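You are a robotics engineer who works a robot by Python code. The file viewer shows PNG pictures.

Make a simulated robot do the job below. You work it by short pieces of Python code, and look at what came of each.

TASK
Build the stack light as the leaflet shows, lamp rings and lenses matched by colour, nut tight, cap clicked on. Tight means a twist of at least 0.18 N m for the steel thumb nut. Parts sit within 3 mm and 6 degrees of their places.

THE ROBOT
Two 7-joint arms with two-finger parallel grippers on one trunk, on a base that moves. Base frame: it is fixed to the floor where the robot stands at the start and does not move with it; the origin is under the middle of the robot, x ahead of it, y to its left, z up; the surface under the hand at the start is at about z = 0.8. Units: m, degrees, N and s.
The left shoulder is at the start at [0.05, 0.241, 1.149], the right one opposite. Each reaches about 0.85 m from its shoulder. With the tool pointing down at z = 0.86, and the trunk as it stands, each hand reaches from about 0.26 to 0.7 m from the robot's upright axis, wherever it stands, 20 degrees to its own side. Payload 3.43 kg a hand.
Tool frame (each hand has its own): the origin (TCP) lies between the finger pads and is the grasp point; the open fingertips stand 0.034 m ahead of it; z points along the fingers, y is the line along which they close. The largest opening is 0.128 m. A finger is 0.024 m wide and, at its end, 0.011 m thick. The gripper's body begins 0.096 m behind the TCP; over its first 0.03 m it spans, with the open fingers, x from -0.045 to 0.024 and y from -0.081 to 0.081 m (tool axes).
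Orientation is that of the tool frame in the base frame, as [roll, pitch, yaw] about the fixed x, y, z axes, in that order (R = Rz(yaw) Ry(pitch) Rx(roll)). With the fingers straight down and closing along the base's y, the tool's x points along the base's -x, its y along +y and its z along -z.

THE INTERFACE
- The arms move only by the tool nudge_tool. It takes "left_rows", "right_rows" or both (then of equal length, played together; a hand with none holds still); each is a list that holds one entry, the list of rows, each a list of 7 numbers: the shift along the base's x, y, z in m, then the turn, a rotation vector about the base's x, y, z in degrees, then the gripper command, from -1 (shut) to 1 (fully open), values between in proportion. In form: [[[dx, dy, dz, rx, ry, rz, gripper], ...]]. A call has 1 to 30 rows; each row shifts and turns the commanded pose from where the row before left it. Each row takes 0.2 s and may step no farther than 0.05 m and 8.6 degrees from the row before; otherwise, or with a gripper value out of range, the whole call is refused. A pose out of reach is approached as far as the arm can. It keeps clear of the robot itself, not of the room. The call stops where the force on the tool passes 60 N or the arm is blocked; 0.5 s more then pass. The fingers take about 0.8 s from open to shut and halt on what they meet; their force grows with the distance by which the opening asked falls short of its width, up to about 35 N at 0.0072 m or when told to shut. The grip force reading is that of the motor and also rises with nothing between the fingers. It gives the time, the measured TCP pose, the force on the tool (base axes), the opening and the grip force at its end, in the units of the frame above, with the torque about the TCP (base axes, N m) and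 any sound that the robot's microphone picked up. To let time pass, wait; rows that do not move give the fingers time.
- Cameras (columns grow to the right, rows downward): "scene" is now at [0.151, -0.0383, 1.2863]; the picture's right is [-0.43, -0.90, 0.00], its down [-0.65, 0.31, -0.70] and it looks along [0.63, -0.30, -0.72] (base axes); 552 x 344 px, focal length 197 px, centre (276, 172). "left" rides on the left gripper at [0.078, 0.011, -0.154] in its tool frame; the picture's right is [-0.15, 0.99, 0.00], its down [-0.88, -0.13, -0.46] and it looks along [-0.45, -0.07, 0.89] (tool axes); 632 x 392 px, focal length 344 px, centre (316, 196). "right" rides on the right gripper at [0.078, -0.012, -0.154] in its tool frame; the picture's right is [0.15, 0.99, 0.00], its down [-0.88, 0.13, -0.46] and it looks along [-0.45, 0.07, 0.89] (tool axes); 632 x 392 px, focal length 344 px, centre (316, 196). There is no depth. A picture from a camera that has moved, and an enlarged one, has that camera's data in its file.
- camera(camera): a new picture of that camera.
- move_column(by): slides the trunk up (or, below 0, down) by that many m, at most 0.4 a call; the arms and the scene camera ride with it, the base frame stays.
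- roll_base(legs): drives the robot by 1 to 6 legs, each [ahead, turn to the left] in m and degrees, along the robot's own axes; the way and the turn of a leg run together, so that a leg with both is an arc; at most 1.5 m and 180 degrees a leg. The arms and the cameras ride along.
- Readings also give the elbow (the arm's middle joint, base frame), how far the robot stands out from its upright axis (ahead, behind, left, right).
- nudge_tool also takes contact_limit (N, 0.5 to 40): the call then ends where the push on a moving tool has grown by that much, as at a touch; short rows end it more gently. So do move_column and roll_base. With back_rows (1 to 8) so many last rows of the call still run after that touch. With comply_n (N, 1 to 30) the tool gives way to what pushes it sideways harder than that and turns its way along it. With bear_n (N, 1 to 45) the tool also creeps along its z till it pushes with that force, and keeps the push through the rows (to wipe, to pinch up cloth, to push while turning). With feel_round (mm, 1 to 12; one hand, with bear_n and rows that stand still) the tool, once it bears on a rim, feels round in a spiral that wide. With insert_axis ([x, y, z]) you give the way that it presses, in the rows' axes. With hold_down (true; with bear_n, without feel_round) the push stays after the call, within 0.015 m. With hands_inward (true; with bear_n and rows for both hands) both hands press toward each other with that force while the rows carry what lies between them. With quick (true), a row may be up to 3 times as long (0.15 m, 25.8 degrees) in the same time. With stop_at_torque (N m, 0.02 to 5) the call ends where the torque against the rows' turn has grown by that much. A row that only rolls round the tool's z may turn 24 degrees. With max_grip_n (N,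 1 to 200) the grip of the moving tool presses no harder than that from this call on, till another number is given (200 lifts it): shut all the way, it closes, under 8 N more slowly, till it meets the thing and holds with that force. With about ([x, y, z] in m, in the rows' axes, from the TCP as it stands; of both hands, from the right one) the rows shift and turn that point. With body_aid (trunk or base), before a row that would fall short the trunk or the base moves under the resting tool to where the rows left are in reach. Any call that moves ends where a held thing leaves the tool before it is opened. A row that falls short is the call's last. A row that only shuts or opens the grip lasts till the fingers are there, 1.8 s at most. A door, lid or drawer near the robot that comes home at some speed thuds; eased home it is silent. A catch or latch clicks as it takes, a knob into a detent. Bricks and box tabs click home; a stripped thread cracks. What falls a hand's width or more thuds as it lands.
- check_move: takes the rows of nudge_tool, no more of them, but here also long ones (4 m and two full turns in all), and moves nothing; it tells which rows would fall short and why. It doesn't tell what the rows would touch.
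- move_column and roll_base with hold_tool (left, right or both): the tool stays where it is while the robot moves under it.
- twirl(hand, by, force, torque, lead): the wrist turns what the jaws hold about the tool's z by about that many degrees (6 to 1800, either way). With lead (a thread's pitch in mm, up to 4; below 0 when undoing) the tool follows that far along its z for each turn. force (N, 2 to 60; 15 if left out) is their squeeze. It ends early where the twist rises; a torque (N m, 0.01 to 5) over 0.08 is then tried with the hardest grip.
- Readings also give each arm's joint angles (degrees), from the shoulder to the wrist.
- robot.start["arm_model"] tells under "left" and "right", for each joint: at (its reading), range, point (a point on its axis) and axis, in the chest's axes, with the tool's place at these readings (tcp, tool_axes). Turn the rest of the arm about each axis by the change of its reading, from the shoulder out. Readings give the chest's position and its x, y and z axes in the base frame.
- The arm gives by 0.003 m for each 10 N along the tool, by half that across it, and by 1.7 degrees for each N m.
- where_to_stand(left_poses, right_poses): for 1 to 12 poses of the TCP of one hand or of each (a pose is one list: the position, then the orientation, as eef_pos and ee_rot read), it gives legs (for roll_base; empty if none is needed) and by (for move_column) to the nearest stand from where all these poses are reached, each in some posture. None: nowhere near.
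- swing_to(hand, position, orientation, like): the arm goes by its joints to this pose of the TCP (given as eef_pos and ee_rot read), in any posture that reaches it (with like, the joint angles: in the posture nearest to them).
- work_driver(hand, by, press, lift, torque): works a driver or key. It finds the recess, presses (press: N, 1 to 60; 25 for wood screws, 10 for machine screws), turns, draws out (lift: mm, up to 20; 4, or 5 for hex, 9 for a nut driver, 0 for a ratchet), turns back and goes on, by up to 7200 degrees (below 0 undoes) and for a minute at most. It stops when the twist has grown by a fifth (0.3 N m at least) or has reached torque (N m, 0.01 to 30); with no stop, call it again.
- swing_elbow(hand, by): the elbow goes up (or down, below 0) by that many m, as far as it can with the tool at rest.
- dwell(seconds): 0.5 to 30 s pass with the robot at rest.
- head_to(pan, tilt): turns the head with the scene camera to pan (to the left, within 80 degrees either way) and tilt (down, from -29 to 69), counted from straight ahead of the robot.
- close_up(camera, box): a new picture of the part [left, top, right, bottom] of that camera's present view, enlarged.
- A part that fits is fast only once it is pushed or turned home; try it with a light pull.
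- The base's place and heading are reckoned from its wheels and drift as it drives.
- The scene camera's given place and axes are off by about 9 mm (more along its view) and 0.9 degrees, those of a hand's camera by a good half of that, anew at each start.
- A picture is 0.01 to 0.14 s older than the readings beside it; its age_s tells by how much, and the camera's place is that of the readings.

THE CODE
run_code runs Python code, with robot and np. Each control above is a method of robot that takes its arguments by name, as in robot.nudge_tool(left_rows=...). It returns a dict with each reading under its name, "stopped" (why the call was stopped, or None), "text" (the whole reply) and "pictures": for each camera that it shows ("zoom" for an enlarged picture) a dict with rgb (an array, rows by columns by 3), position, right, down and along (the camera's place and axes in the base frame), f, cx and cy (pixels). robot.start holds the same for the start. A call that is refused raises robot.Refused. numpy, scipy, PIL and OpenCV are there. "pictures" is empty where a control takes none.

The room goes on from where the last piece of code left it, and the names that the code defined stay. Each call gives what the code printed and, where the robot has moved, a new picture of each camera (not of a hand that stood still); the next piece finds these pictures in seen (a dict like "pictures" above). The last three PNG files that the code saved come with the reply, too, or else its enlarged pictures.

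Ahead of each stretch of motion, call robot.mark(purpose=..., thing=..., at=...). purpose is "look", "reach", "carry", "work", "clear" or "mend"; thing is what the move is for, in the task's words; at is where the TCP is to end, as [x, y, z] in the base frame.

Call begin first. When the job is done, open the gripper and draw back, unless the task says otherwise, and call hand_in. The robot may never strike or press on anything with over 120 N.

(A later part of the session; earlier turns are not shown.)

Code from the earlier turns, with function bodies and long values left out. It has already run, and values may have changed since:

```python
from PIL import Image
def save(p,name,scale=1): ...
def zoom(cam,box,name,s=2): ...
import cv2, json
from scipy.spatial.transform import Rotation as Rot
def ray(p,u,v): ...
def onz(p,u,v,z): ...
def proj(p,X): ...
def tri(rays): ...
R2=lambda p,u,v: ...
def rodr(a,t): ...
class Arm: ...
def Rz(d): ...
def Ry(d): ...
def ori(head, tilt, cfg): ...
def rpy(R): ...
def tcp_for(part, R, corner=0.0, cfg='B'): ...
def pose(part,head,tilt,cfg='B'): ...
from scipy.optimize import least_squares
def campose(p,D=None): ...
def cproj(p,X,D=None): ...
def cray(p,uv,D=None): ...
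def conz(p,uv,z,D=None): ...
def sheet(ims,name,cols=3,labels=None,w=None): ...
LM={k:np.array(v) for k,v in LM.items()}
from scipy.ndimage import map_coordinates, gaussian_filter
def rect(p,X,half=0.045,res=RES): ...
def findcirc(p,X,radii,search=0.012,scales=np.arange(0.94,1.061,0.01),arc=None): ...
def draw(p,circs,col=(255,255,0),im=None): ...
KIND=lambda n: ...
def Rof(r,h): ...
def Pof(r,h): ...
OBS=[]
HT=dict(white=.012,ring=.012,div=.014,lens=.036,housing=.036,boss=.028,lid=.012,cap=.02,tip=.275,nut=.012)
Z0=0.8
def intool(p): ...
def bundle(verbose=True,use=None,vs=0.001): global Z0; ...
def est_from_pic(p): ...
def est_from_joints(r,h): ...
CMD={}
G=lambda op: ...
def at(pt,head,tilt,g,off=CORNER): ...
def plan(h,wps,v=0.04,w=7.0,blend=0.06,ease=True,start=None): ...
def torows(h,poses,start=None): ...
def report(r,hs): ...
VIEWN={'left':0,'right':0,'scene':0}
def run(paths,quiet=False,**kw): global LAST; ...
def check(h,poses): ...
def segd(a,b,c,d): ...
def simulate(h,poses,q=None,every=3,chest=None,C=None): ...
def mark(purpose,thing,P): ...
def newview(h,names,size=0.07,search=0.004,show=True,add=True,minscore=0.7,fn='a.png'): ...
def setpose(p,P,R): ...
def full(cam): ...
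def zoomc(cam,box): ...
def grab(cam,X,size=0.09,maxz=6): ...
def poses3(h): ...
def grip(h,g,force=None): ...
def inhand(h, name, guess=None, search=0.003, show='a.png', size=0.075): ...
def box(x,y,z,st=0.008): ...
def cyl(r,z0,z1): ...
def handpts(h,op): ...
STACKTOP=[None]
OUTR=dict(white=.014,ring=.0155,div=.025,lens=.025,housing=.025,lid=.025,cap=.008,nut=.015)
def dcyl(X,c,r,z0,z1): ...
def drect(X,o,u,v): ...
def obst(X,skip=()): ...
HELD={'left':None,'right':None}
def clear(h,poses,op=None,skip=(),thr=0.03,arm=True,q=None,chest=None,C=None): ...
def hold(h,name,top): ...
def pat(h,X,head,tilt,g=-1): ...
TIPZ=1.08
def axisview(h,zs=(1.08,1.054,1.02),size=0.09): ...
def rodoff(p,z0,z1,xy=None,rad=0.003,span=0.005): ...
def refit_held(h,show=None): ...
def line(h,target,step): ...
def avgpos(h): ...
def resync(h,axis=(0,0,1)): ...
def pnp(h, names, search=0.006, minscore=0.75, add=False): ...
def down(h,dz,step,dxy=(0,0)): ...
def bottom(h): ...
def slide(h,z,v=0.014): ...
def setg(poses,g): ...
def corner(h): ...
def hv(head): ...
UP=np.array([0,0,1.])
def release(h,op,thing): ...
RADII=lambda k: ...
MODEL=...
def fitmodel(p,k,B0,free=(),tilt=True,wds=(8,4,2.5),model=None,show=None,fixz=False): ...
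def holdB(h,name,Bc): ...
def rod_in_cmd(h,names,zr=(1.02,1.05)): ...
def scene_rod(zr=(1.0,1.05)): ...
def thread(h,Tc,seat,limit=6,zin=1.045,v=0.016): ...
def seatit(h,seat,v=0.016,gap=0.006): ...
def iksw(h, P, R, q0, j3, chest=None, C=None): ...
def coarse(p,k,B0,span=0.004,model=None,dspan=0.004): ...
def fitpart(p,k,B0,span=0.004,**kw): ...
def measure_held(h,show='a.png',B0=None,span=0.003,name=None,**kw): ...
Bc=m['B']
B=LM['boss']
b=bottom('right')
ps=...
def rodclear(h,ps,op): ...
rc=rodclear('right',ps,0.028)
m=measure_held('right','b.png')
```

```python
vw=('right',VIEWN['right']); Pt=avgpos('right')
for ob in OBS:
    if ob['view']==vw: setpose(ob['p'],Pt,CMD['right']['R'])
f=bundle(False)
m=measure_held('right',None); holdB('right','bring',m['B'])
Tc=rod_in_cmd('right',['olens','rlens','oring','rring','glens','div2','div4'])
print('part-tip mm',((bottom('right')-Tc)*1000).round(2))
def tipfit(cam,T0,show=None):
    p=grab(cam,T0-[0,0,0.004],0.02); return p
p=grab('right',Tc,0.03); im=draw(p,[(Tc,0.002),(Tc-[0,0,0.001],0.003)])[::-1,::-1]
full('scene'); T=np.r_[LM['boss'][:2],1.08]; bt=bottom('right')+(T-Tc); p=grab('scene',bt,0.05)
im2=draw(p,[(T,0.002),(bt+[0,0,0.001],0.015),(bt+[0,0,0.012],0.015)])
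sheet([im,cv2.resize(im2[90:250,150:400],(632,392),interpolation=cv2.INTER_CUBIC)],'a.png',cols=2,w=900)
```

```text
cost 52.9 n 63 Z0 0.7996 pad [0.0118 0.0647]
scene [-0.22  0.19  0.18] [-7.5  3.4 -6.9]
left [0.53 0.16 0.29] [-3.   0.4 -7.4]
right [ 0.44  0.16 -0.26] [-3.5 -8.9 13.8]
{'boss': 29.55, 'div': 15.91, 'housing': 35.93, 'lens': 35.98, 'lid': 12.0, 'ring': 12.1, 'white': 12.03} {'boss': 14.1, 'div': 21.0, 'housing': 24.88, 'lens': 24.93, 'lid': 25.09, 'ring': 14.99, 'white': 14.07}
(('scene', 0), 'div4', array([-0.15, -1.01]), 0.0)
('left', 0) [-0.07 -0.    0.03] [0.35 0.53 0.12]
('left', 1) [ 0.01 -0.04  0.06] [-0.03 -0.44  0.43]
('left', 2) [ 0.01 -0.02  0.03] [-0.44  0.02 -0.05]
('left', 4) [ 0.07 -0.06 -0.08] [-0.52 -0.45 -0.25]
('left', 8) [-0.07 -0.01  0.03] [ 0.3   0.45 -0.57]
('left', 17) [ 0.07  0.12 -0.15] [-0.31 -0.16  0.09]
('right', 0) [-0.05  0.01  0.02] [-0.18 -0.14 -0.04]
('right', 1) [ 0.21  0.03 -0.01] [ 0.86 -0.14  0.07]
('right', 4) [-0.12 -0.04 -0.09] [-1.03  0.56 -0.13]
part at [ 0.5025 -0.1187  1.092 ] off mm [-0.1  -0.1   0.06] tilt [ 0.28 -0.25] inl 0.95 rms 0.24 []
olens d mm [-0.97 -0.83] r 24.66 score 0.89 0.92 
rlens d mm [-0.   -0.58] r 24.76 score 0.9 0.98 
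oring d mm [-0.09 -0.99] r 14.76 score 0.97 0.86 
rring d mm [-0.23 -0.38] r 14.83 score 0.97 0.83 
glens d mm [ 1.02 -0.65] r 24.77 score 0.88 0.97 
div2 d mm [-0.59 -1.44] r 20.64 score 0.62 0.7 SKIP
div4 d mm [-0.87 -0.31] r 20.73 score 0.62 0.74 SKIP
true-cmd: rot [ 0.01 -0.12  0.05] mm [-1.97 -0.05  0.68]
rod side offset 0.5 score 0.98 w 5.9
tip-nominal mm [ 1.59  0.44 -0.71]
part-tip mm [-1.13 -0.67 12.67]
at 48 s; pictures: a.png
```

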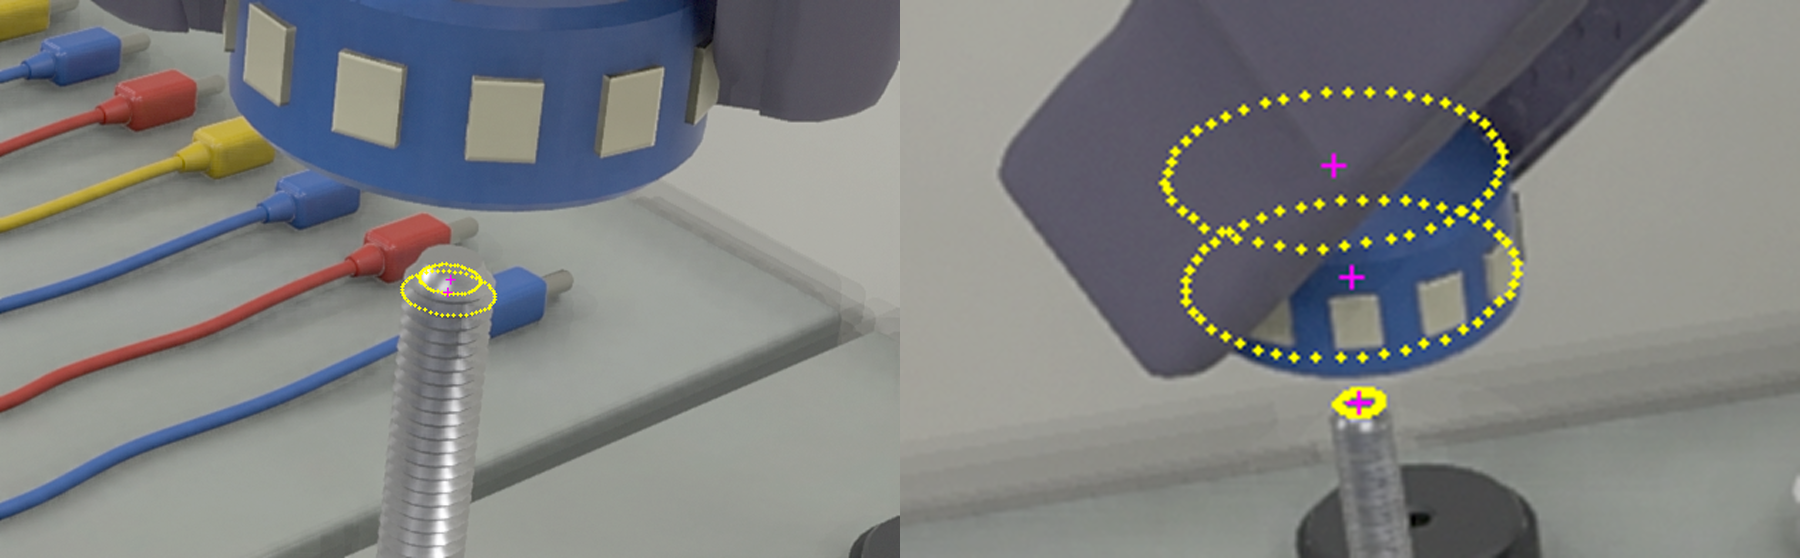

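```python
def pnp(h,names,search=0.006,minscore=0.6,add=False,quiet=True):
    import io,contextlib
    with contextlib.redirect_stdout(io.StringIO()): o=newview(h,names,search=search,show=False,add=add,minscore=minscore)
    o=[f for f in o.values() if f['score']>minscore]; c=CMD[h]; d0=avgpos(h)-c['P']
    def res(x):
        q=setpose(dict(cam=h),c['P']+x[3:],Rot.from_rotvec(x[:3]).as_matrix()@c['R']); out=[]
        for f in o:
            pp=dict(f['p']); pp.update(q); dist=np.linalg.norm(LM[f['name']]-q['position'])
            out+=list((cproj(pp,LM[f['name']])-f['uv'])/pp['f']/np.hypot(0.0005,0.0003/dist))
        return np.r_[out,x[:3]/0.003,(x[3:]-d0)/0.0008]
    x=least_squares(res,np.zeros(6),x_scale=0.001,loss='soft_l1').x
    print('used',[f['name'] for f in o],'readings',(d0*1000).round(1),'true-cmd: rot',np.degrees(x[:3]).round(2),'mm',(x[3:]*1000).round(2)); return x
def rod_in_cmd(h,names,zr=(1.02,1.05)):
    x=pnp(h,names); c=CMD[h]; Rr=Rot.from_rotvec(x[:3]).as_matrix()
    T=np.r_[LM['boss'][:2],1.08]; Tc=c['P']+Rr.T@(T-c['P']-x[3:])
    p=grab(h,np.r_[Tc[:2],np.mean(zr)+0.01],0.07); ro=rodoff(p,*zr,xy=Tc[:2]); Tc=Tc+ro['n']*ro['off']
    print('rod side offset',round(ro['off']*1000,2),'score',round(ro['score'],2),'tip-nominal mm',((Tc-T)*1000).round(2),'PART-TIP mm',((bottom(h)-Tc)*1000).round(2)); return Tc
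def hoverpic(h,Tc,fn='a.png'):
    k=KIND(HELD[h]['name']); M=MODEL[k]; b=bottom(h)
    p=grab(h,Tc+[0,0,.006],0.04 if OUTR[k]<.02 else 0.055); im=draw(p,[(Tc,0.002),(Tc-[0,0,0.026],0.003)])[::-1,::-1]
    full('scene'); T=np.r_[LM['boss'][:2],1.08]; bt=b+(T-Tc); p=grab('scene',bt,0.05)
    im2=draw(p,[(T,0.002)]+[(bt+[0,0,m_[1]],m_[0]) for m_ in M[-2:]])
    sheet([im,cv2.resize(im2[78:264,126:426],(632,392),interpolation=cv2.INTER_CUBIC)],fn,cols=2,w=800)
r=run({'right':down('right',0.007,0.0035,(0.0016,0.0009))})
Tc=rod_in_cmd('right',['olens','rlens','oring','rring','glens','div2','div4']); hoverpic('right',Tc)
```

```text
t 48.8 stopped: None
right joints allow a turn about the tool's z of: [320.0, -30.0]
right pos [ 0.4883 -0.126   1.1194] -cmd mm [-2.7 -0.6 -0.6] rot [ 0.16 -0.14  0.07] F [-0.1, 0.1, 0.3] M [0.0, 0.0, -0.03] open 0.0279 gf 12.8
   q [73.1, 40.7, -40.0, 123.2, -112.2, 95.6, -142.9] elbow [0.2856, -0.4319, 1.0931] chest [0.0002, -0.0001, 1.1495]
used ['olens', 'rlens', 'oring', 'rring', 'glens', 'div2', 'div4'] readings [-2.7  0.3 -0.3] true-cmd: rot [ 0.02 -0.08  0.04] mm [-2.16  0.23  0.08]
rod side offset 0.87 score 0.96 tip-nominal mm [ 1.61  0.46 -0.11] PART-TIP mm [0.45 0.21 5.07]
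at 49 s; pictures: scene, right, a.png
```

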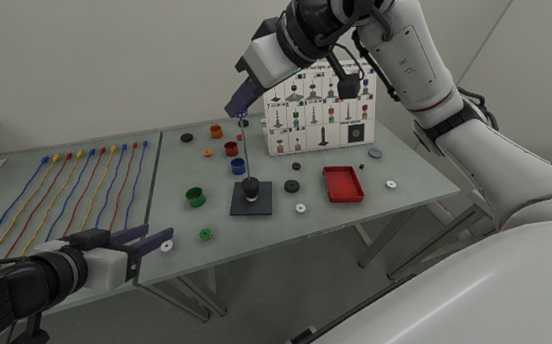

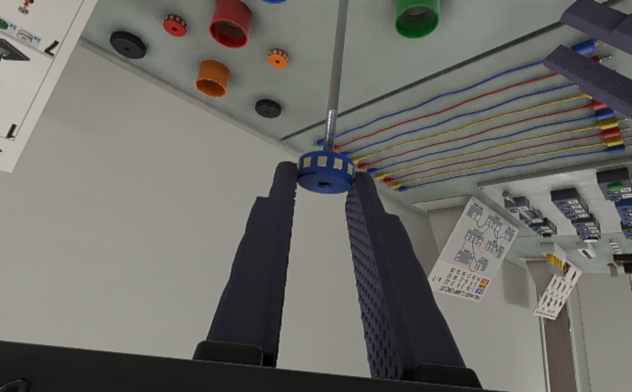

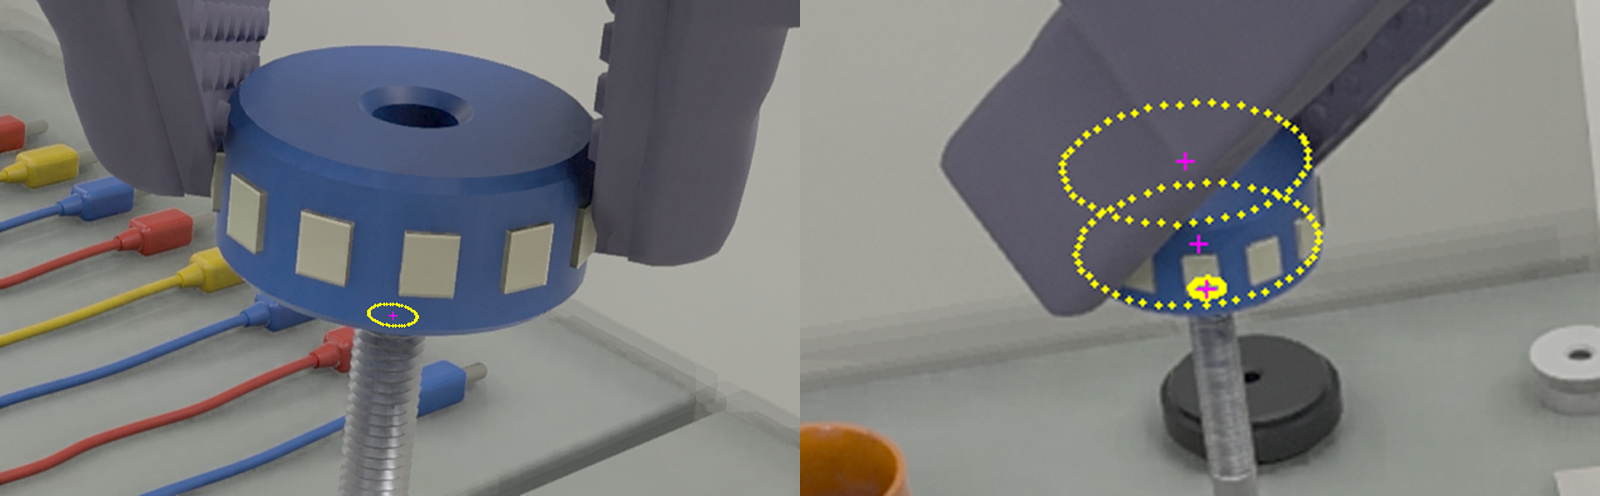

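```python
def enter(h,dxy=(0,0),limit=6,zin=1.045):
    c=CMD[h]; b=bottom(h); P1=c['P']+np.r_[dxy,0]
    zs=[b[2]-0.003,b[2]-0.006]+list(np.arange(b[2]-0.0105,zin-0.002,-0.0045))
    r=run({h:[(P1+[0,0,z-b[2]],c['R'],c['g']) for z in zs]},contact_limit=limit,quiet=True)
    print('in: F',r[h+'_force'],'pos-cmd',((Pof(r,h)-CMD[h]['P'])*1000).round(1))
    if r['stopped']: resync(h); print('bottom',bottom(h)); return False
    return True
if enter('right'):
    r=run({'right':slide('right',0.96,0.016)}); poses3('right'); scene_rod((1.02,1.05))
    m=measure_held('right','a.png')
```

```text
in: F [0.0, -0.9, 0.1] pos-cmd [-1.8  0.2  0.4]
t 52.9 stopped: None
right joints allow a turn about the tool's z of: [360.0, -30.0]
right pos [ 0.4894 -0.1242  0.9956] -cmd mm [-1.6  1.2  0.6] rot [ 0.1  -0.17  0.  ] F [-0.2, -0.5, -0.7] M [-0.02, 0.02, 0.01] open 0.0271 gf 12.4
   q [54.4, 46.9, -46.4, 129.5, -127.6, 80.7, -143.4] elbow [0.2376, -0.4579, 1.0305] chest [0.0006, -0.0007, 1.149]
right read/pic/joints - cmd mm [-1.6  1.2  0.6] [ -3.1   1.9 124.9] [-1.1 -0.1  1. ]
scene rod offset mm 0.07 0.93
part at [ 0.5033 -0.1184  0.9602] off mm [-0.85 -0.67  0.18] tilt [-0.54  0.12] inl 0.92 rms 0.21 []
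at 53 s; pictures: scene, right, a.png
```

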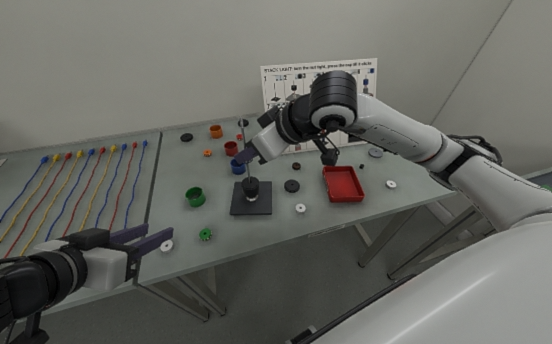

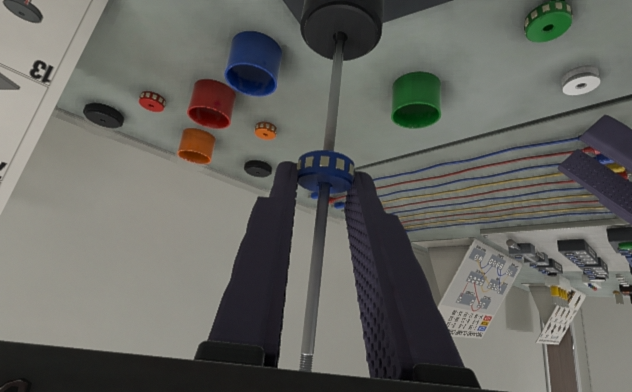

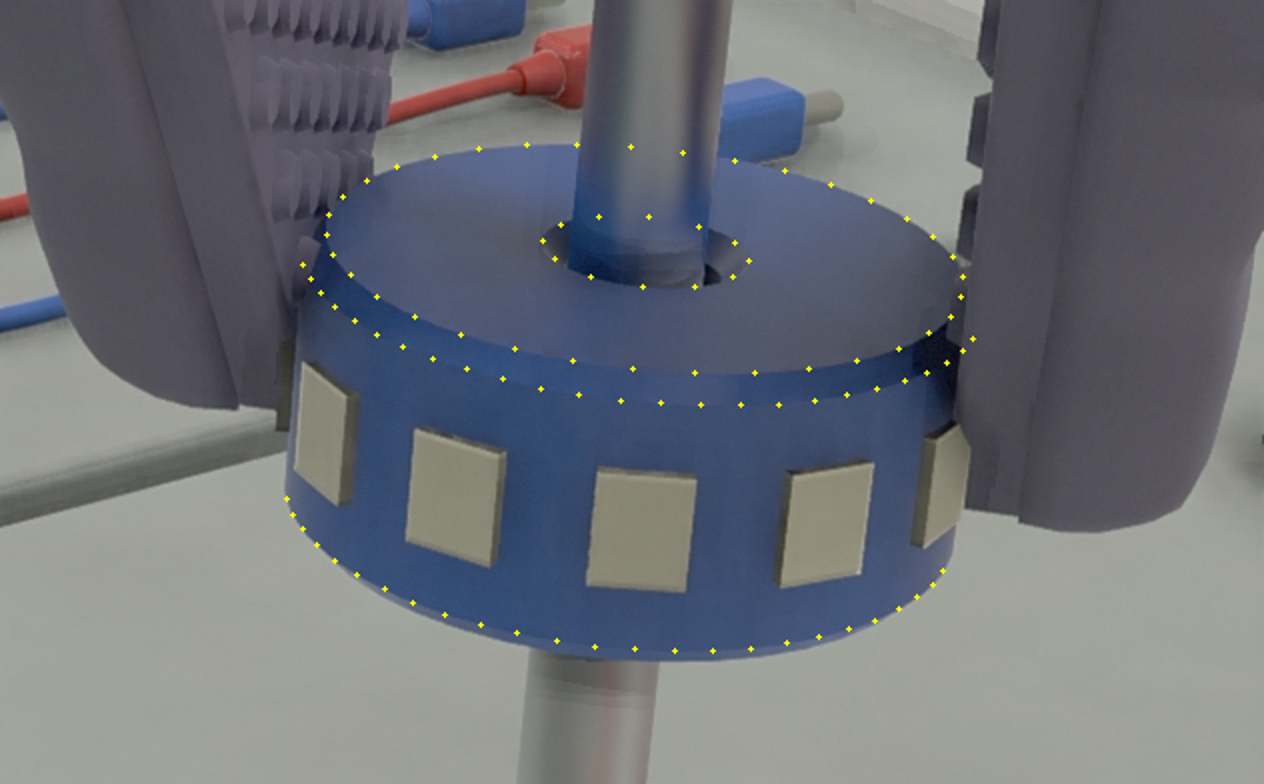

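```python
holdB('right','bring',m['B'])
ok=seatit('right',0.8775)
m=measure_held('right',None); p=grab('right',bottom('right'),0.085); Image.fromarray(draw(p,[])[::-1,::-1]).resize((1264,784)).save('a.png'); scene_rod((1.02,1.05)); poses3('right')
```

```text
slid: [1.0, 0.0, -1.4]
t 56.5 stopped: stopped in row 6 (right hand): the force on the tool changed by as much as was asked; the commanded pose now lies on the row's line, as far along as the tool got
right joints allow a turn about the tool's z of: [360.0, -90.0] | stopped in row 6 (right hand): the force on the tool changed by as much as was asked; the commanded pose now lies on the row's line, as far along as the tool got
right pos [ 0.4891 -0.1251  0.9125] -cmd mm [-1.9  0.3  4.2] rot [ 0.16 -0.14  0.07] F [0.1, 0.4, 0.6] M [0.01, 0.01, 0.01] open 0.0271 gf 12.9
   q [42.7, 48.5, -51.1, 127.8, -139.5, 69.8, -144.1] elbow [0.2049, -0.461, 0.9981] chest [0.0005, -0.0007, 1.149]
resync by [-1.5  1.   4.2]
bottom [ 0.5033 -0.1184  0.8777] seat expected 0.8775
part at [ 0.5027 -0.1188  0.878 ] off mm [-0.54 -0.36  0.23] tilt [-0.63  0.46] inl 0.9 rms 0.23 []
scene rod offset mm 0.07 0.91
right read/pic/joints - cmd mm [-1.9  0.3 -0.1] [-1.3  2.6 -0.3] [-1.4  0.1  0.3]
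at 57 s; pictures: scene, right, a.png
```

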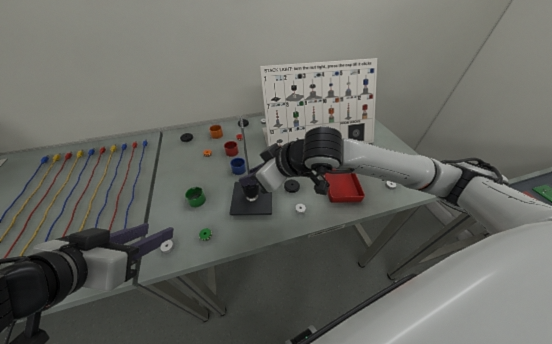

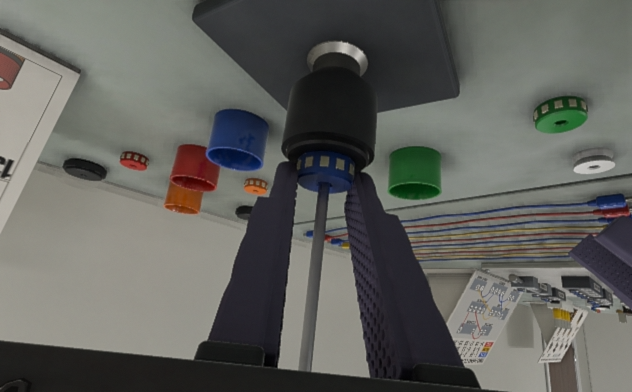

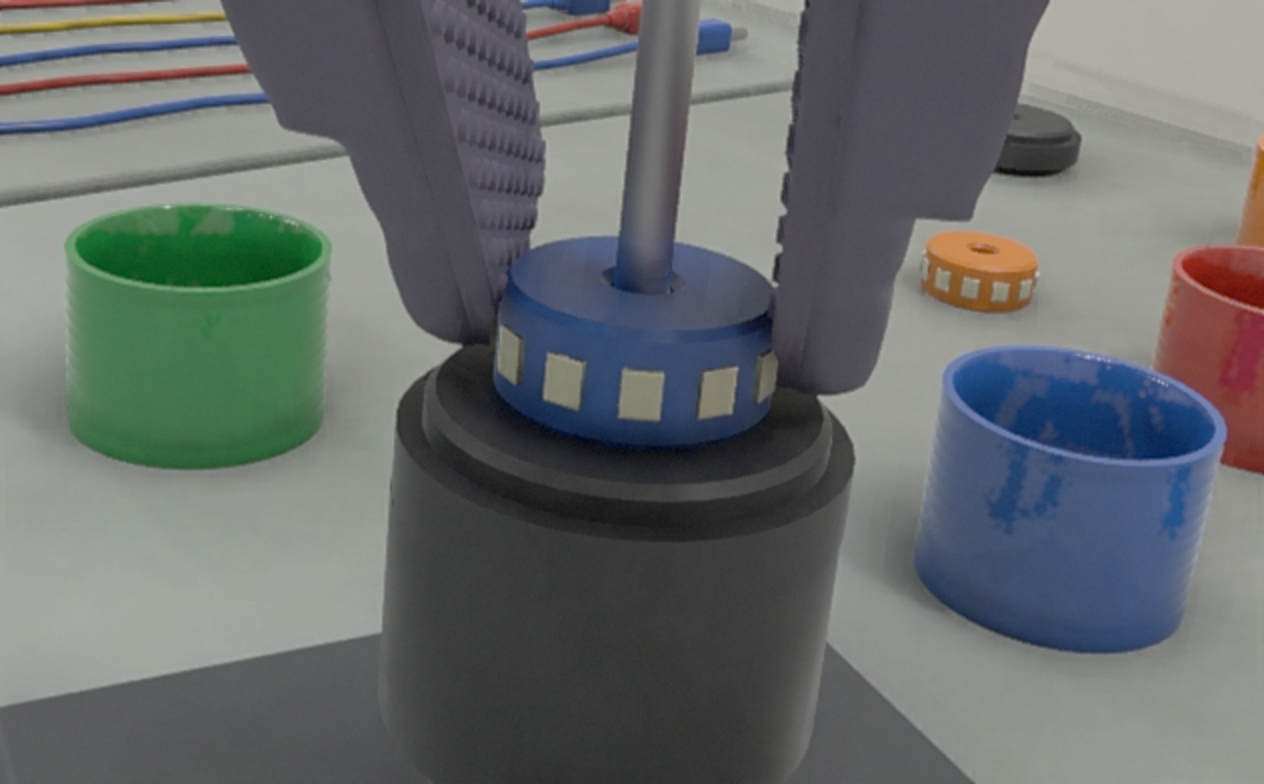

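```python
STACKTOP[0]=0.8905
CMD['right']['P']=CMD['right']['P']+np.array([-0.0012,0.0003,0])
m=measure_held('left',None,np.r_[LM['wL'][:2],Z0],name='wL'); Wc=m['B']
psL=setg(plan('left',[at(Wc+[0,0,0.0017],-35,45,0)],v=0.02),CMD['left']['g'])
H=HELD['right']; HELD['right']=None
c=corner('right'); D=LM['div3']
psR=setg(plan('right',[at(c-hv(30)*0.05+UP*0.012,30,45,-1),at(np.r_[D[:2],0.875]-hv(25)*0.01,25,45,-1)],blend=[0.025],v=0.03),G(0.052))
psR=psR[:4]+setg(psR[4:],G(0.072))
clear('right',psR,thr=0.04); clear('left',psL,thr=0.03); check('right',psR)
```

```text
part at [0.4522 0.1251 0.7998] off mm [ 0.43 -0.71  0.15] tilt [ 0.   -0.14] inl 0.94 rms 0.15 []
8 rows; near: {'rod': (0.023, 0), 'stack': (0.001, 0)}
   ik err 0.0002 q end [  31.   78.  -43.  131. -128.   48. -147.] min [  31.   50.  -51.  130. -139.   48. -147.] max [  42.   78.  -43.  137. -128.   70. -142.] elbow [ 0.103 -0.542  1.09 ]
6 rows; near: {'table': (0.002, 5), 'wL': (0.011, 5)}
   ik err 0.0002 q end [  90.   56. -124.  130.   16.  -41.   77.] min [  90.   56. -125.  130.   16.  -42.   71.] max [ 101.   58. -124.  136.   30.  -41.   77.] elbow [0.236 0.489 1.138]
8 rows: every row is in reach
at 57 s; pictures: scene, 354_zoom.png
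```

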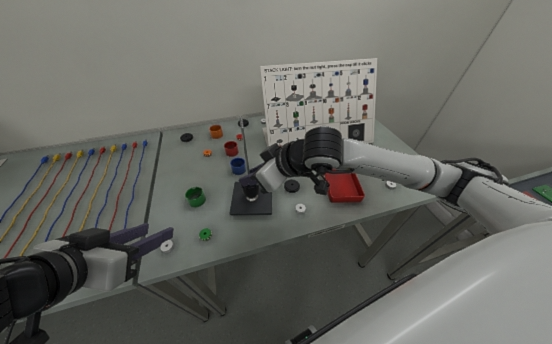

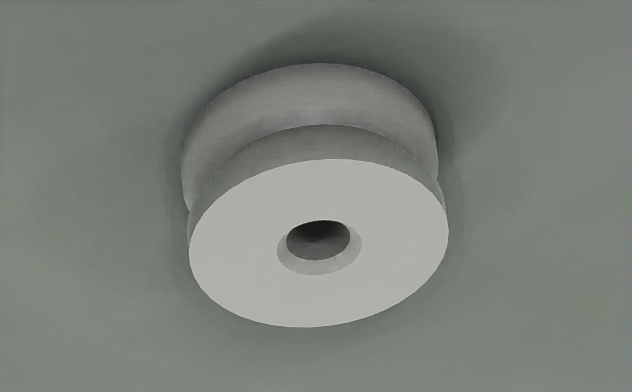

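```python
release('right',0.072,'blue lamp ring')
mark('reach','white spacer',psL[-1][0])
r=run({'left':psL,'right':setg(psR,G(0.072))})
def take(h,name,Bc,force=15,tol=0.0035,show='a.png'):
    m=measure_held(h,None,np.r_[Bc[:2],Z0],name=name); d=corner(h)-m['B']; print('corner-part mm',(d*1000).round(1))
    if np.linalg.norm(d[:2])>tol or m['inl']<0.6: print('NOT gripping'); return None
    r=grip(h,-1,force); m=measure_held(h,show,m['B'],name=name); holdB(h,name,m['B']); return m
m=take('left','wL',Wc)
```

```text
t 57.5 stopped: None
left_mean force: [0.01, 0.03, 0.18] | right_mean force: [-0.17, -0.02, 0.12] | right joints allow a turn about the tool's z of: [360.0, -90.0]
right pos [ 0.4891 -0.1251  0.9124] -cmd mm [-0.7  0.  -0.2] rot [ 0.16 -0.14  0.07] F [0.5, 0.0, 0.4] M [-0.01, -0.01, 0.03] open 0.0723 gf 0.0
   q [42.7, 48.5, -51.1, 127.8, -139.5, 69.8, -144.1] elbow [0.2049, -0.461, 0.9981] chest [0.0006, -0.0007, 1.149]
t 59.4 stopped: None
left joints allow a turn about the tool's z of: [270.0, -200.0] | right joints allow a turn about the tool's z of: [360.0, -20.0]
left pos [0.438  0.135  0.8343] -cmd mm [-1.5  1.   0.3] rot [0.06 0.2  0.23] F [-0.6, 0.1, 0.7] M [0.01, 0.01, 0.0] open 0.0501 gf 0.0
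   q [89.1, 56.5, -123.2, 130.4, 17.3, -41.0, 75.7] elbow [0.2331, 0.4894, 1.1351] chest [0.0004, -0.0008, 1.149]
right pos [ 0.4662 -0.2581  0.9073] -cmd mm [ 0.8  0.3 -0.2] rot [ 0.13  0.06 -0.16] F [0.0, -0.2, 1.0] M [-0.01, 0.02, 0.01] open 0.0723 gf 0.1
   q [31.3, 78.3, -43.6, 131.3, -127.7, 47.7, -147.0] elbow [0.1012, -0.5415, 1.0911] chest [0.0004, -0.0008, 1.149]
part at [0.4525 0.1254 0.7998] off mm [0.27 0.26 0.16] tilt [ 0.04 -0.15] inl 0.98 rms 0.04 []
corner-part mm [-0.3 -0.3  1.7]
t 61.4 stopped: None
left_mean force: [-0.04, -0.06, -0.07] | right_mean force: [-0.07, -0.03, 0.09] | left joints allow a turn about the tool's z of: [270.0, -200.0]
left pos [0.438  0.1351 0.8343] -cmd mm [-1.5  1.1  0.3] rot [0.06 0.2  0.23] F [-0.6, -0.7, 0.1] M [-0.02, 0.02, 0.0] open 0.0256 gf 13.5
   q [89.1, 56.6, -123.2, 130.4, 17.3, -41.0, 75.7] elbow [0.2331, 0.4894, 1.1351] chest [0.0006, -0.0007, 1.149]
part at [0.4525 0.1249 0.7999] off mm [-0.03 -0.52  0.15] tilt [-0.4  -0.21] inl 0.9 rms 0.22 []
at 61 s; pictures: scene, right, left, a.png
```

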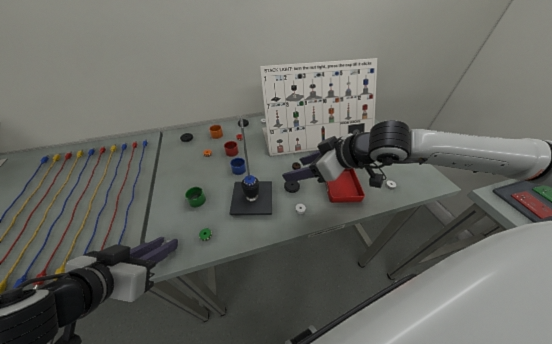

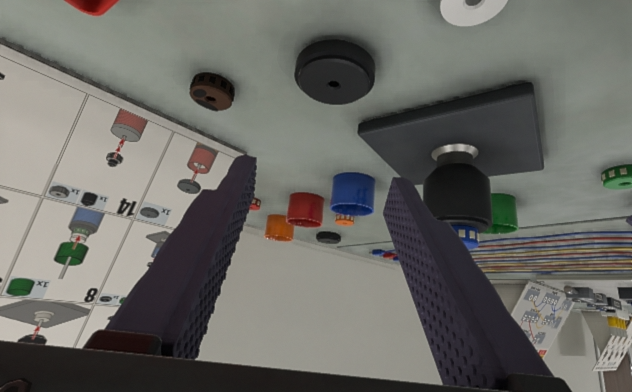

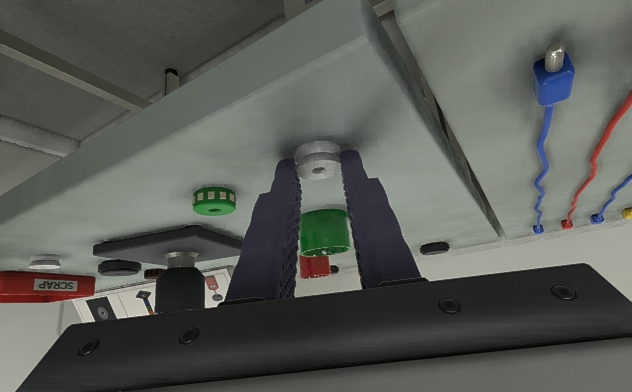

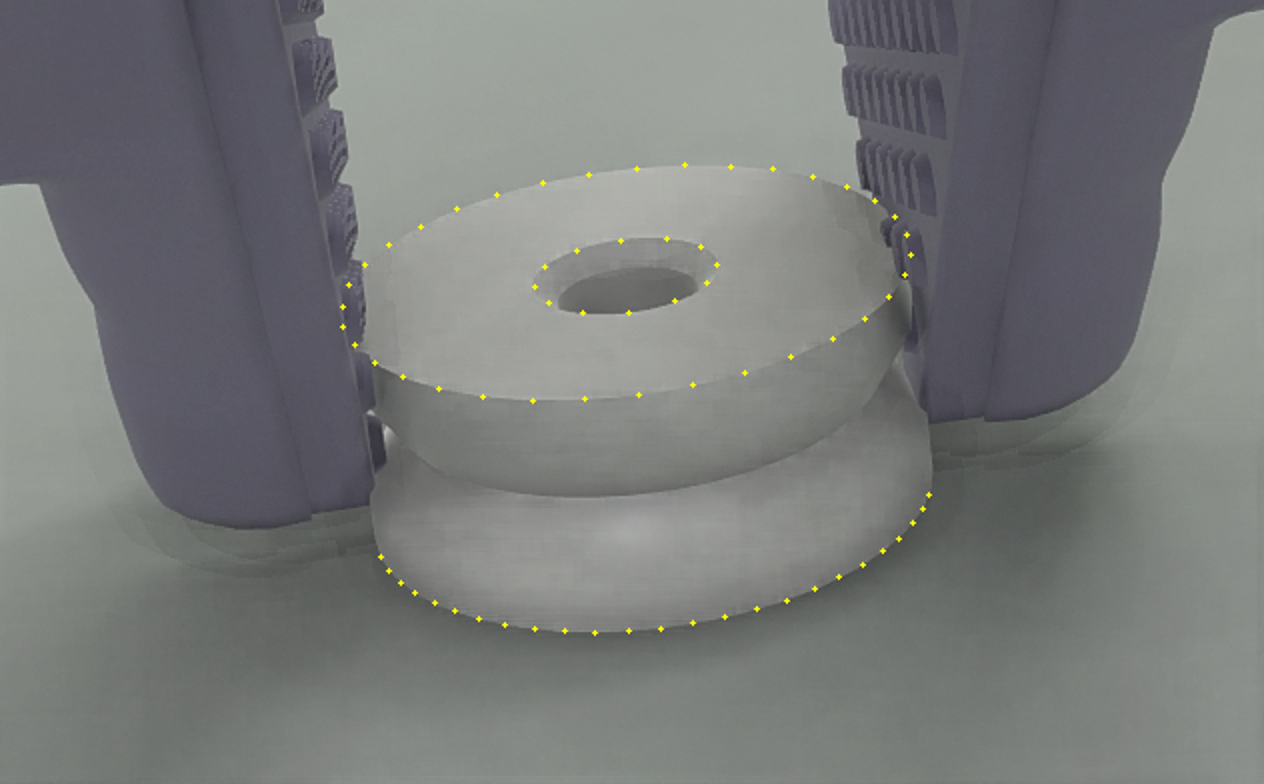

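```python
def carry(h,wps,thing,seat,op,blend=(0.04,0.06),v=0.04,minclear=0.025,go=True):
    ps=plan(h,wps,blend=list(blend),v=v); clear(h,ps,op=op,thr=0.03); rc=rodclear(h,ps,op); print('rod',rc)
    if min(rc[:-4])<minclear or not go: print('not run'); return ps
    P,R,g=ps[-1]; mark('carry',thing,P+[0,0,seat-(P+R@HELD[h]['off'])[2]]); r=run({h:ps}); return ps
B=LM['boss']; b=bottom('left')
ps=carry('left',[pat('left',b+[0.01,-0.01,0.07],-35,45),pat('left',[0.50,-0.03,1.125],-46,45),pat('left',[B[0],B[1],TIPZ+0.010],-50,45)],'white spacer onto the rod',0.8905,0.026)
m=measure_held('left',None); holdB('left','wL',m['B'])
LMK_L=['wR','burnt','rring','div4','w4','olens']
Tc=rod_in_cmd('left',LMK_L); hoverpic('left',Tc)
```

```text
14 rows; near: {'table': (0.016, 0), 'rod': (0.015, 13), 'part-rod': (0.014, 12)}
   ik err 0.0002 q end [ 126.   16. -105.  100.   96.  -43.   40.] min [  92.   16. -123.  100.   20.  -47.   38.] max [ 130.   57. -104.  134.   99.  -41.   74.] elbow [0.299 0.308 1.322]
rod [0.214, 0.209, 0.198, 0.181, 0.162, 0.143, 0.125, 0.106, 0.088, 0.076, 0.056, 0.031, 0.017, 0.015]
t 64.7 stopped: None
left joints allow a turn about the tool's z of: [210.0, -170.0]
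left pos [ 0.4927 -0.1058  1.1238] -cmd mm [ 0.8  0.4 -0.3] rot [0.02 0.29 0.39] F [0.0, 0.0, 0.2] M [0.0, -0.02, 0.01] open 0.0254 gf 13.1
   q [125.9, 15.9, -104.5, 99.4, 96.3, -43.8, 40.4] elbow [0.2995, 0.3097, 1.3182] chest [0.0006, -0.0006, 1.1487]
part at [ 0.5022 -0.1185  1.0882] off mm [ 0.09 -0.1  -1.83] tilt [-0.59 -0.37] inl 0.92 rms 0.24 []
used ['burnt', 'rring', 'div4', 'w4', 'olens'] readings [ 0.3 -0.3 -0.3] true-cmd: rot [-0.01  0.08  0.43] mm [ 0.01  0.09 -0.3 ]
rod side offset -0.35 score 1.0 tip-nominal mm [-0.32 -0.37  0.31] PART-TIP mm [0.41 0.27 7.86]
at 65 s; pictures: scene, left, a.png
```

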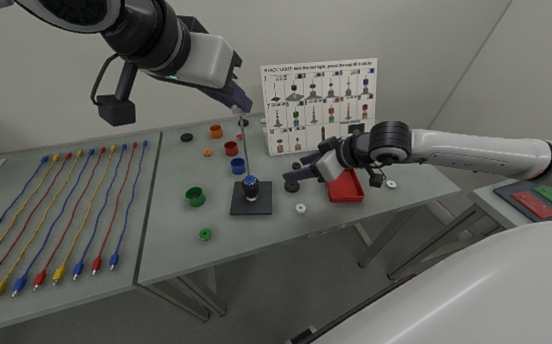

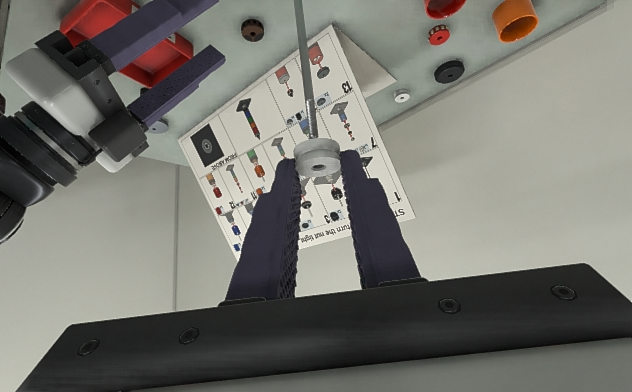

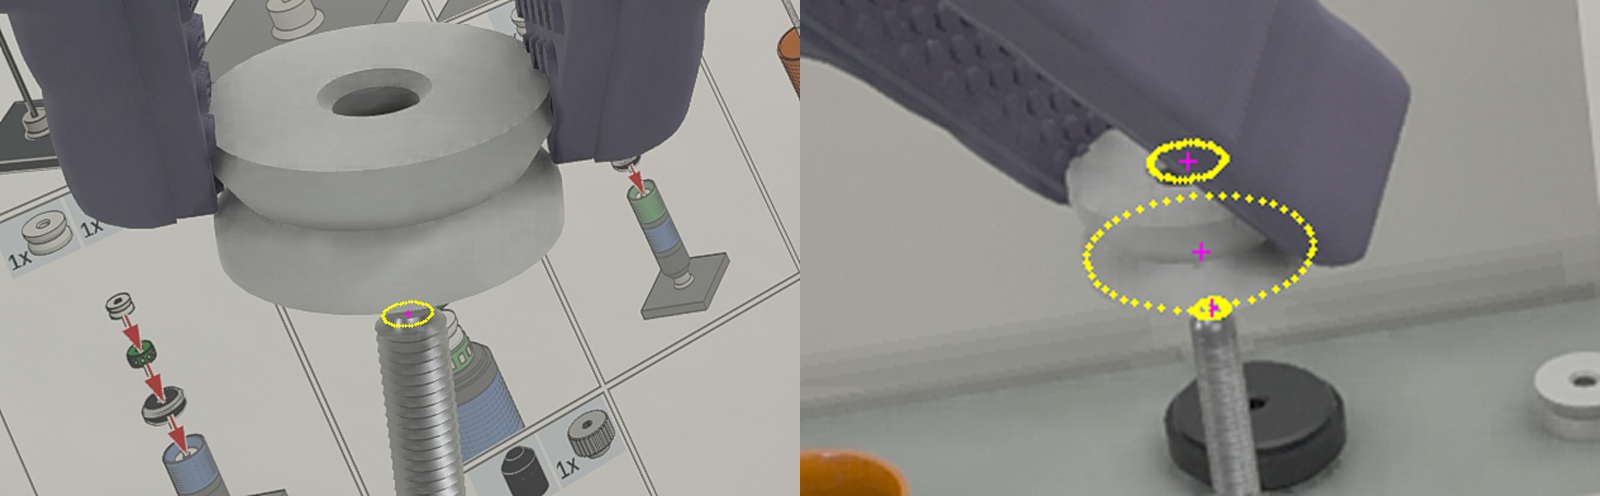

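```python
def put(h,Tc,seat,frac=0.8,gap=0.006):
    d=(Tc-bottom(h))[:2]*frac
    if not enter(h,d): return False
    m=measure_held(h,None)
    if m['inl']>0.7: holdB(h,HELD[h]['name'],m['B'])
    ok=seatit(h,seat,gap=gap)
    m=measure_held(h,None); print('seat error mm',round((m['B'][2]-seat)*1000,2))
    p=grab(h,bottom(h),0.085); Image.fromarray(draw(p,[])[::-1,::-1]).resize((948,588)).save('a.png'); scene_rod((1.02,1.05)); return ok
put('left',Tc,0.8905)
```

```text
in: F [0.3, -0.5, 0.5] pos-cmd [-1.   1.  -1.2]
part at [ 0.5017 -0.1187  1.0462] off mm [-0.09  0.05  0.01] tilt [-0.54 -0.26] inl 0.9 rms 0.24 []
slid: [-0.2, -1.8, 0.8]
t 71.6 stopped: stopped in row 6 (left hand): the force on the tool changed by as much as was asked; the commanded pose now lies on the row's line, as far along as the tool got
left joints allow a turn about the tool's z of: [320.0, -180.0] | stopped in row 6 (left hand): the force on the tool changed by as much as was asked; the commanded pose now lies on the row's line, as far along as the tool got
left pos [ 0.4907 -0.1061  0.9275] -cmd mm [-0.9  0.3  5.1] rot [0.06 0.24 0.46] F [0.4, 0.0, 0.6] M [-0.02, 0.03, -0.02] open 0.0254 gf 13.4
   q [105.6, 12.3, -117.0, 104.7, 52.6, -35.0, 69.8] elbow [0.3466, 0.2894, 1.2252] chest [-0.0005, 0.0004, 1.1488]
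resync by [ 0.3 -0.1  4. ]
bottom [ 0.5017 -0.1187  0.8905] seat expected 0.8905
part at [ 0.5015 -0.1183  0.8907] off mm [-0.25  0.38  0.21] tilt [-0.17  0.01] inl 0.87 rms 0.21 []
seat error mm 0.18
scene rod offset mm 0.07 0.89
at 72 s; pictures: scene, left, a.png
```

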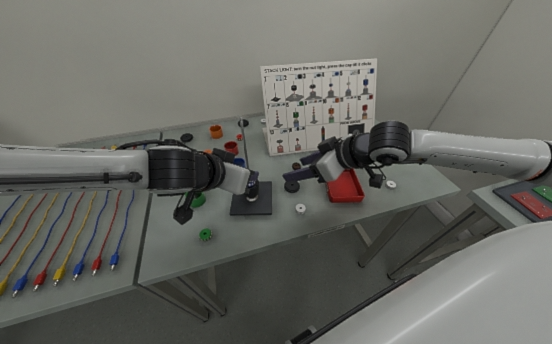

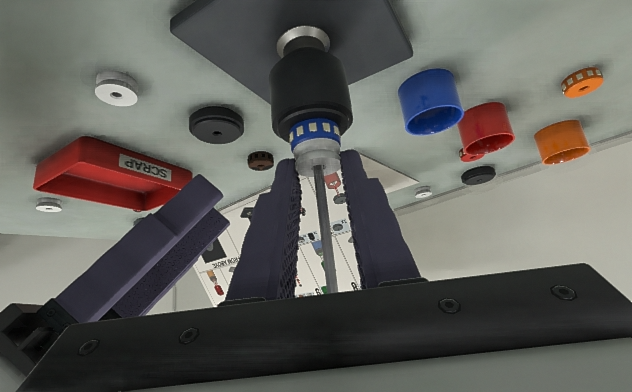

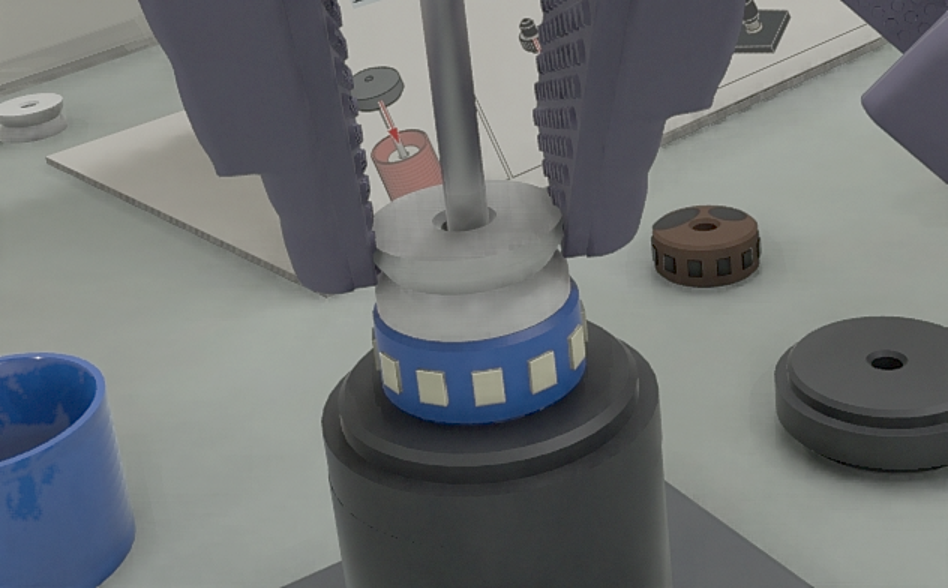

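```python
STACKTOP[0]=0.885
H=HELD['left']; HELD['left']=None
c=corner('left'); Lq=LM['blens']
for hd in(-55,-62,-70):
    ps=setg(plan('left',[at(c-hv(-50)*0.055+UP*0.005,-50,45,-1),at([0.56,-0.01,0.91],-56,45,-1),at(np.r_[Lq[:2],0.875]-hv(hd)*0.03,hd,45,-1),at(np.r_[Lq[:2],Z0+0.010],hd,45,-1)],blend=[0.025,0.04,0.03],v=0.032),G(0.068))
    print(hd); clear('left',ps,thr=0.05); print(rodclear('left',ps,0.068))
```

```text
-55
13 rows; near: {'table': (0.01, 12), 'rod': (0.031, 0), 'plate': (0.018, 12), 'stack': (0.015, 0), 'glens': (0.034, 12), 'blens': (0.009, 12), 'rlens': (0.032, 12)}
   ik err 0.0001 q end [  90.    2. -121.   61.  108.  -18.   -2.] min [  90.    2. -139.   61.   48.  -37.   -2.] max [ 120.   24. -117.  115.  108.   -7.   72.] elbow [0.36  0.238 1.139]
[0.031, 0.036, 0.037, 0.033, 0.044, 0.059, 0.059, 0.055, 0.043, 0.034, 0.034, 0.034, 0.034]
-62
13 rows; near: {'table': (0.01, 12), 'rod': (0.031, 0), 'plate': (0.017, 12), 'stack': (0.015, 0), 'glens': (0.034, 12), 'blens': (0.009, 12), 'rlens': (0.029, 12)}
   ik err 0.0002 q end [  84.    4. -110.   55.  115.  -26.  -24.] min [  84.    4. -136.   55.   48.  -37.  -24.] max [ 118.   24. -110.  115.  115.  -10.   72.] elbow [0.358 0.246 1.111]
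[0.031, 0.036, 0.037, 0.033, 0.045, 0.06, 0.061, 0.057, 0.056, 0.047, 0.044, 0.043, 0.043]
-70
13 rows; near: {'table': (0.01, 12), 'rod': (0.031, 0), 'plate': (0.017, 12), 'stack': (0.015, 0), 'glens': (0.034, 12), 'blens': (0.009, 12), 'rlens': (0.028, 12)}
   ik err 0.0001 q end [  80.    3. -102.   47.  122.  -36.  -45.] min [  80.    3. -132.   47.   48.  -37.  -45.] max [ 116.   24. -102.  115.  122.  -13.   72.] elbow [0.355 0.239 1.09 ]
[0.031, 0.036, 0.037, 0.034, 0.045, 0.06, 0.063, 0.06, 0.066, 0.063, 0.057, 0.054, 0.053]
at 72 s; pictures: none, as the robot has not moved
```

```python
hd=-62
ps=setg(plan('left',[at(c-hv(-50)*0.055+UP*0.02,-50,43,-1),at([0.56,-0.015,0.935],-55,38,-1),at(np.r_[Lq[:2],0.88]-hv(hd)*0.022,hd,40,-1),at(np.r_[Lq[:2],Z0+0.010],hd,40,-1)],blend=[0.025,0.04,0.03],v=0.032),G(0.070))
clear('left',ps,thr=0.05); rc=rodclear('left',ps,0.07); print(rc)
assert min(rc)>0.028
release('left',0.070,'white spacer')
mark('reach','blue lens',ps[-1][0])
r=run({'left':ps})
m=take('left','blens',Lq,force=12)
```

```text
13 rows; near: {'table': (0.01, 12), 'rod': (0.03, 3), 'plate': (0.019, 12), 'stack': (0.018, 0), 'blens': (0.01, 11), 'rlens': (0.028, 12)}
   ik err 0.0002 q end [  85.    1. -110.   51.  115.  -33.  -23.] min [  85.    1. -126.   51.   53.  -36.  -23.] max [ 118.   21. -110.  113.  115.  -25.   70.] elbow [0.358 0.227 1.116]
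[0.032, 0.037, 0.036, 0.03, 0.041, 0.056, 0.054, 0.055, 0.045, 0.043, 0.043, 0.043, 0.043]
t 73.0 stopped: None
left_mean force: [-0.04, -0.27, 0.07] | right_mean force: [-0.03, 0.0, -0.02] | left joints allow a turn about the tool's z of: [320.0, -180.0]
left pos [ 0.4907 -0.1061  0.9274] -cmd mm [-0.9  0.3  1. ] rot [0.06 0.24 0.46] F [0.2, 0.4, -0.2] M [0.02, -0.02, 0.01] open 0.0699 gf 0.1
   q [105.6, 12.3, -117.0, 104.8, 52.6, -35.0, 69.9] elbow [0.3466, 0.2894, 1.2252] chest [-0.0004, 0.0004, 1.1489]
t 76.1 stopped: None
left joints allow a turn about the tool's z of: [150.0, -210.0]
left pos [ 0.6306 -0.1079  0.8445] -cmd mm [-0.8  1.4  1.1] rot [0.14 0.16 0.04] F [0.4, 0.3, -0.4] M [0.0, -0.03, -0.01] open 0.0699 gf 0.1
   q [84.4, 1.5, -107.2, 51.0, 111.0, -34.7, -21.6] elbow [0.3563, 0.2284, 1.1091] chest [0.0008, 0.001, 1.1468]
part at [ 0.6368 -0.1213  0.7994] off mm [-0.57 -0.77 -0.21] tilt [-0.01 -0.02] inl 0.98 rms 0.21 []
corner-part mm [ 0.6  0.8 10.2]
t 78.2 stopped: None
left_mean force: [-0.18, -0.09, -0.14] | right_mean force: [0.01, 0.11, 0.0] | left joints allow a turn about the tool's z of: [150.0, -210.0]
left pos [ 0.6308 -0.1078  0.8443] -cmd mm [-0.6  1.5  0.9] rot [0.14 0.16 0.04] F [-0.3, 0.3, -0.2] M [0.01, -0.03, -0.01] open 0.0493 gf 10.2
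   q [84.4, 1.5, -107.3, 51.0, 110.9, -34.7, -21.5] elbow [0.3582, 0.2313, 1.1102] chest [0.0009, 0.001, 1.1468]
part at [ 0.6376 -0.1208  0.7996] off mm [0.74 0.45 0.17] tilt [-0.    0.01] inl 0.97 rms 0.22 []
at 78 s; pictures: scene, left, a.png
```

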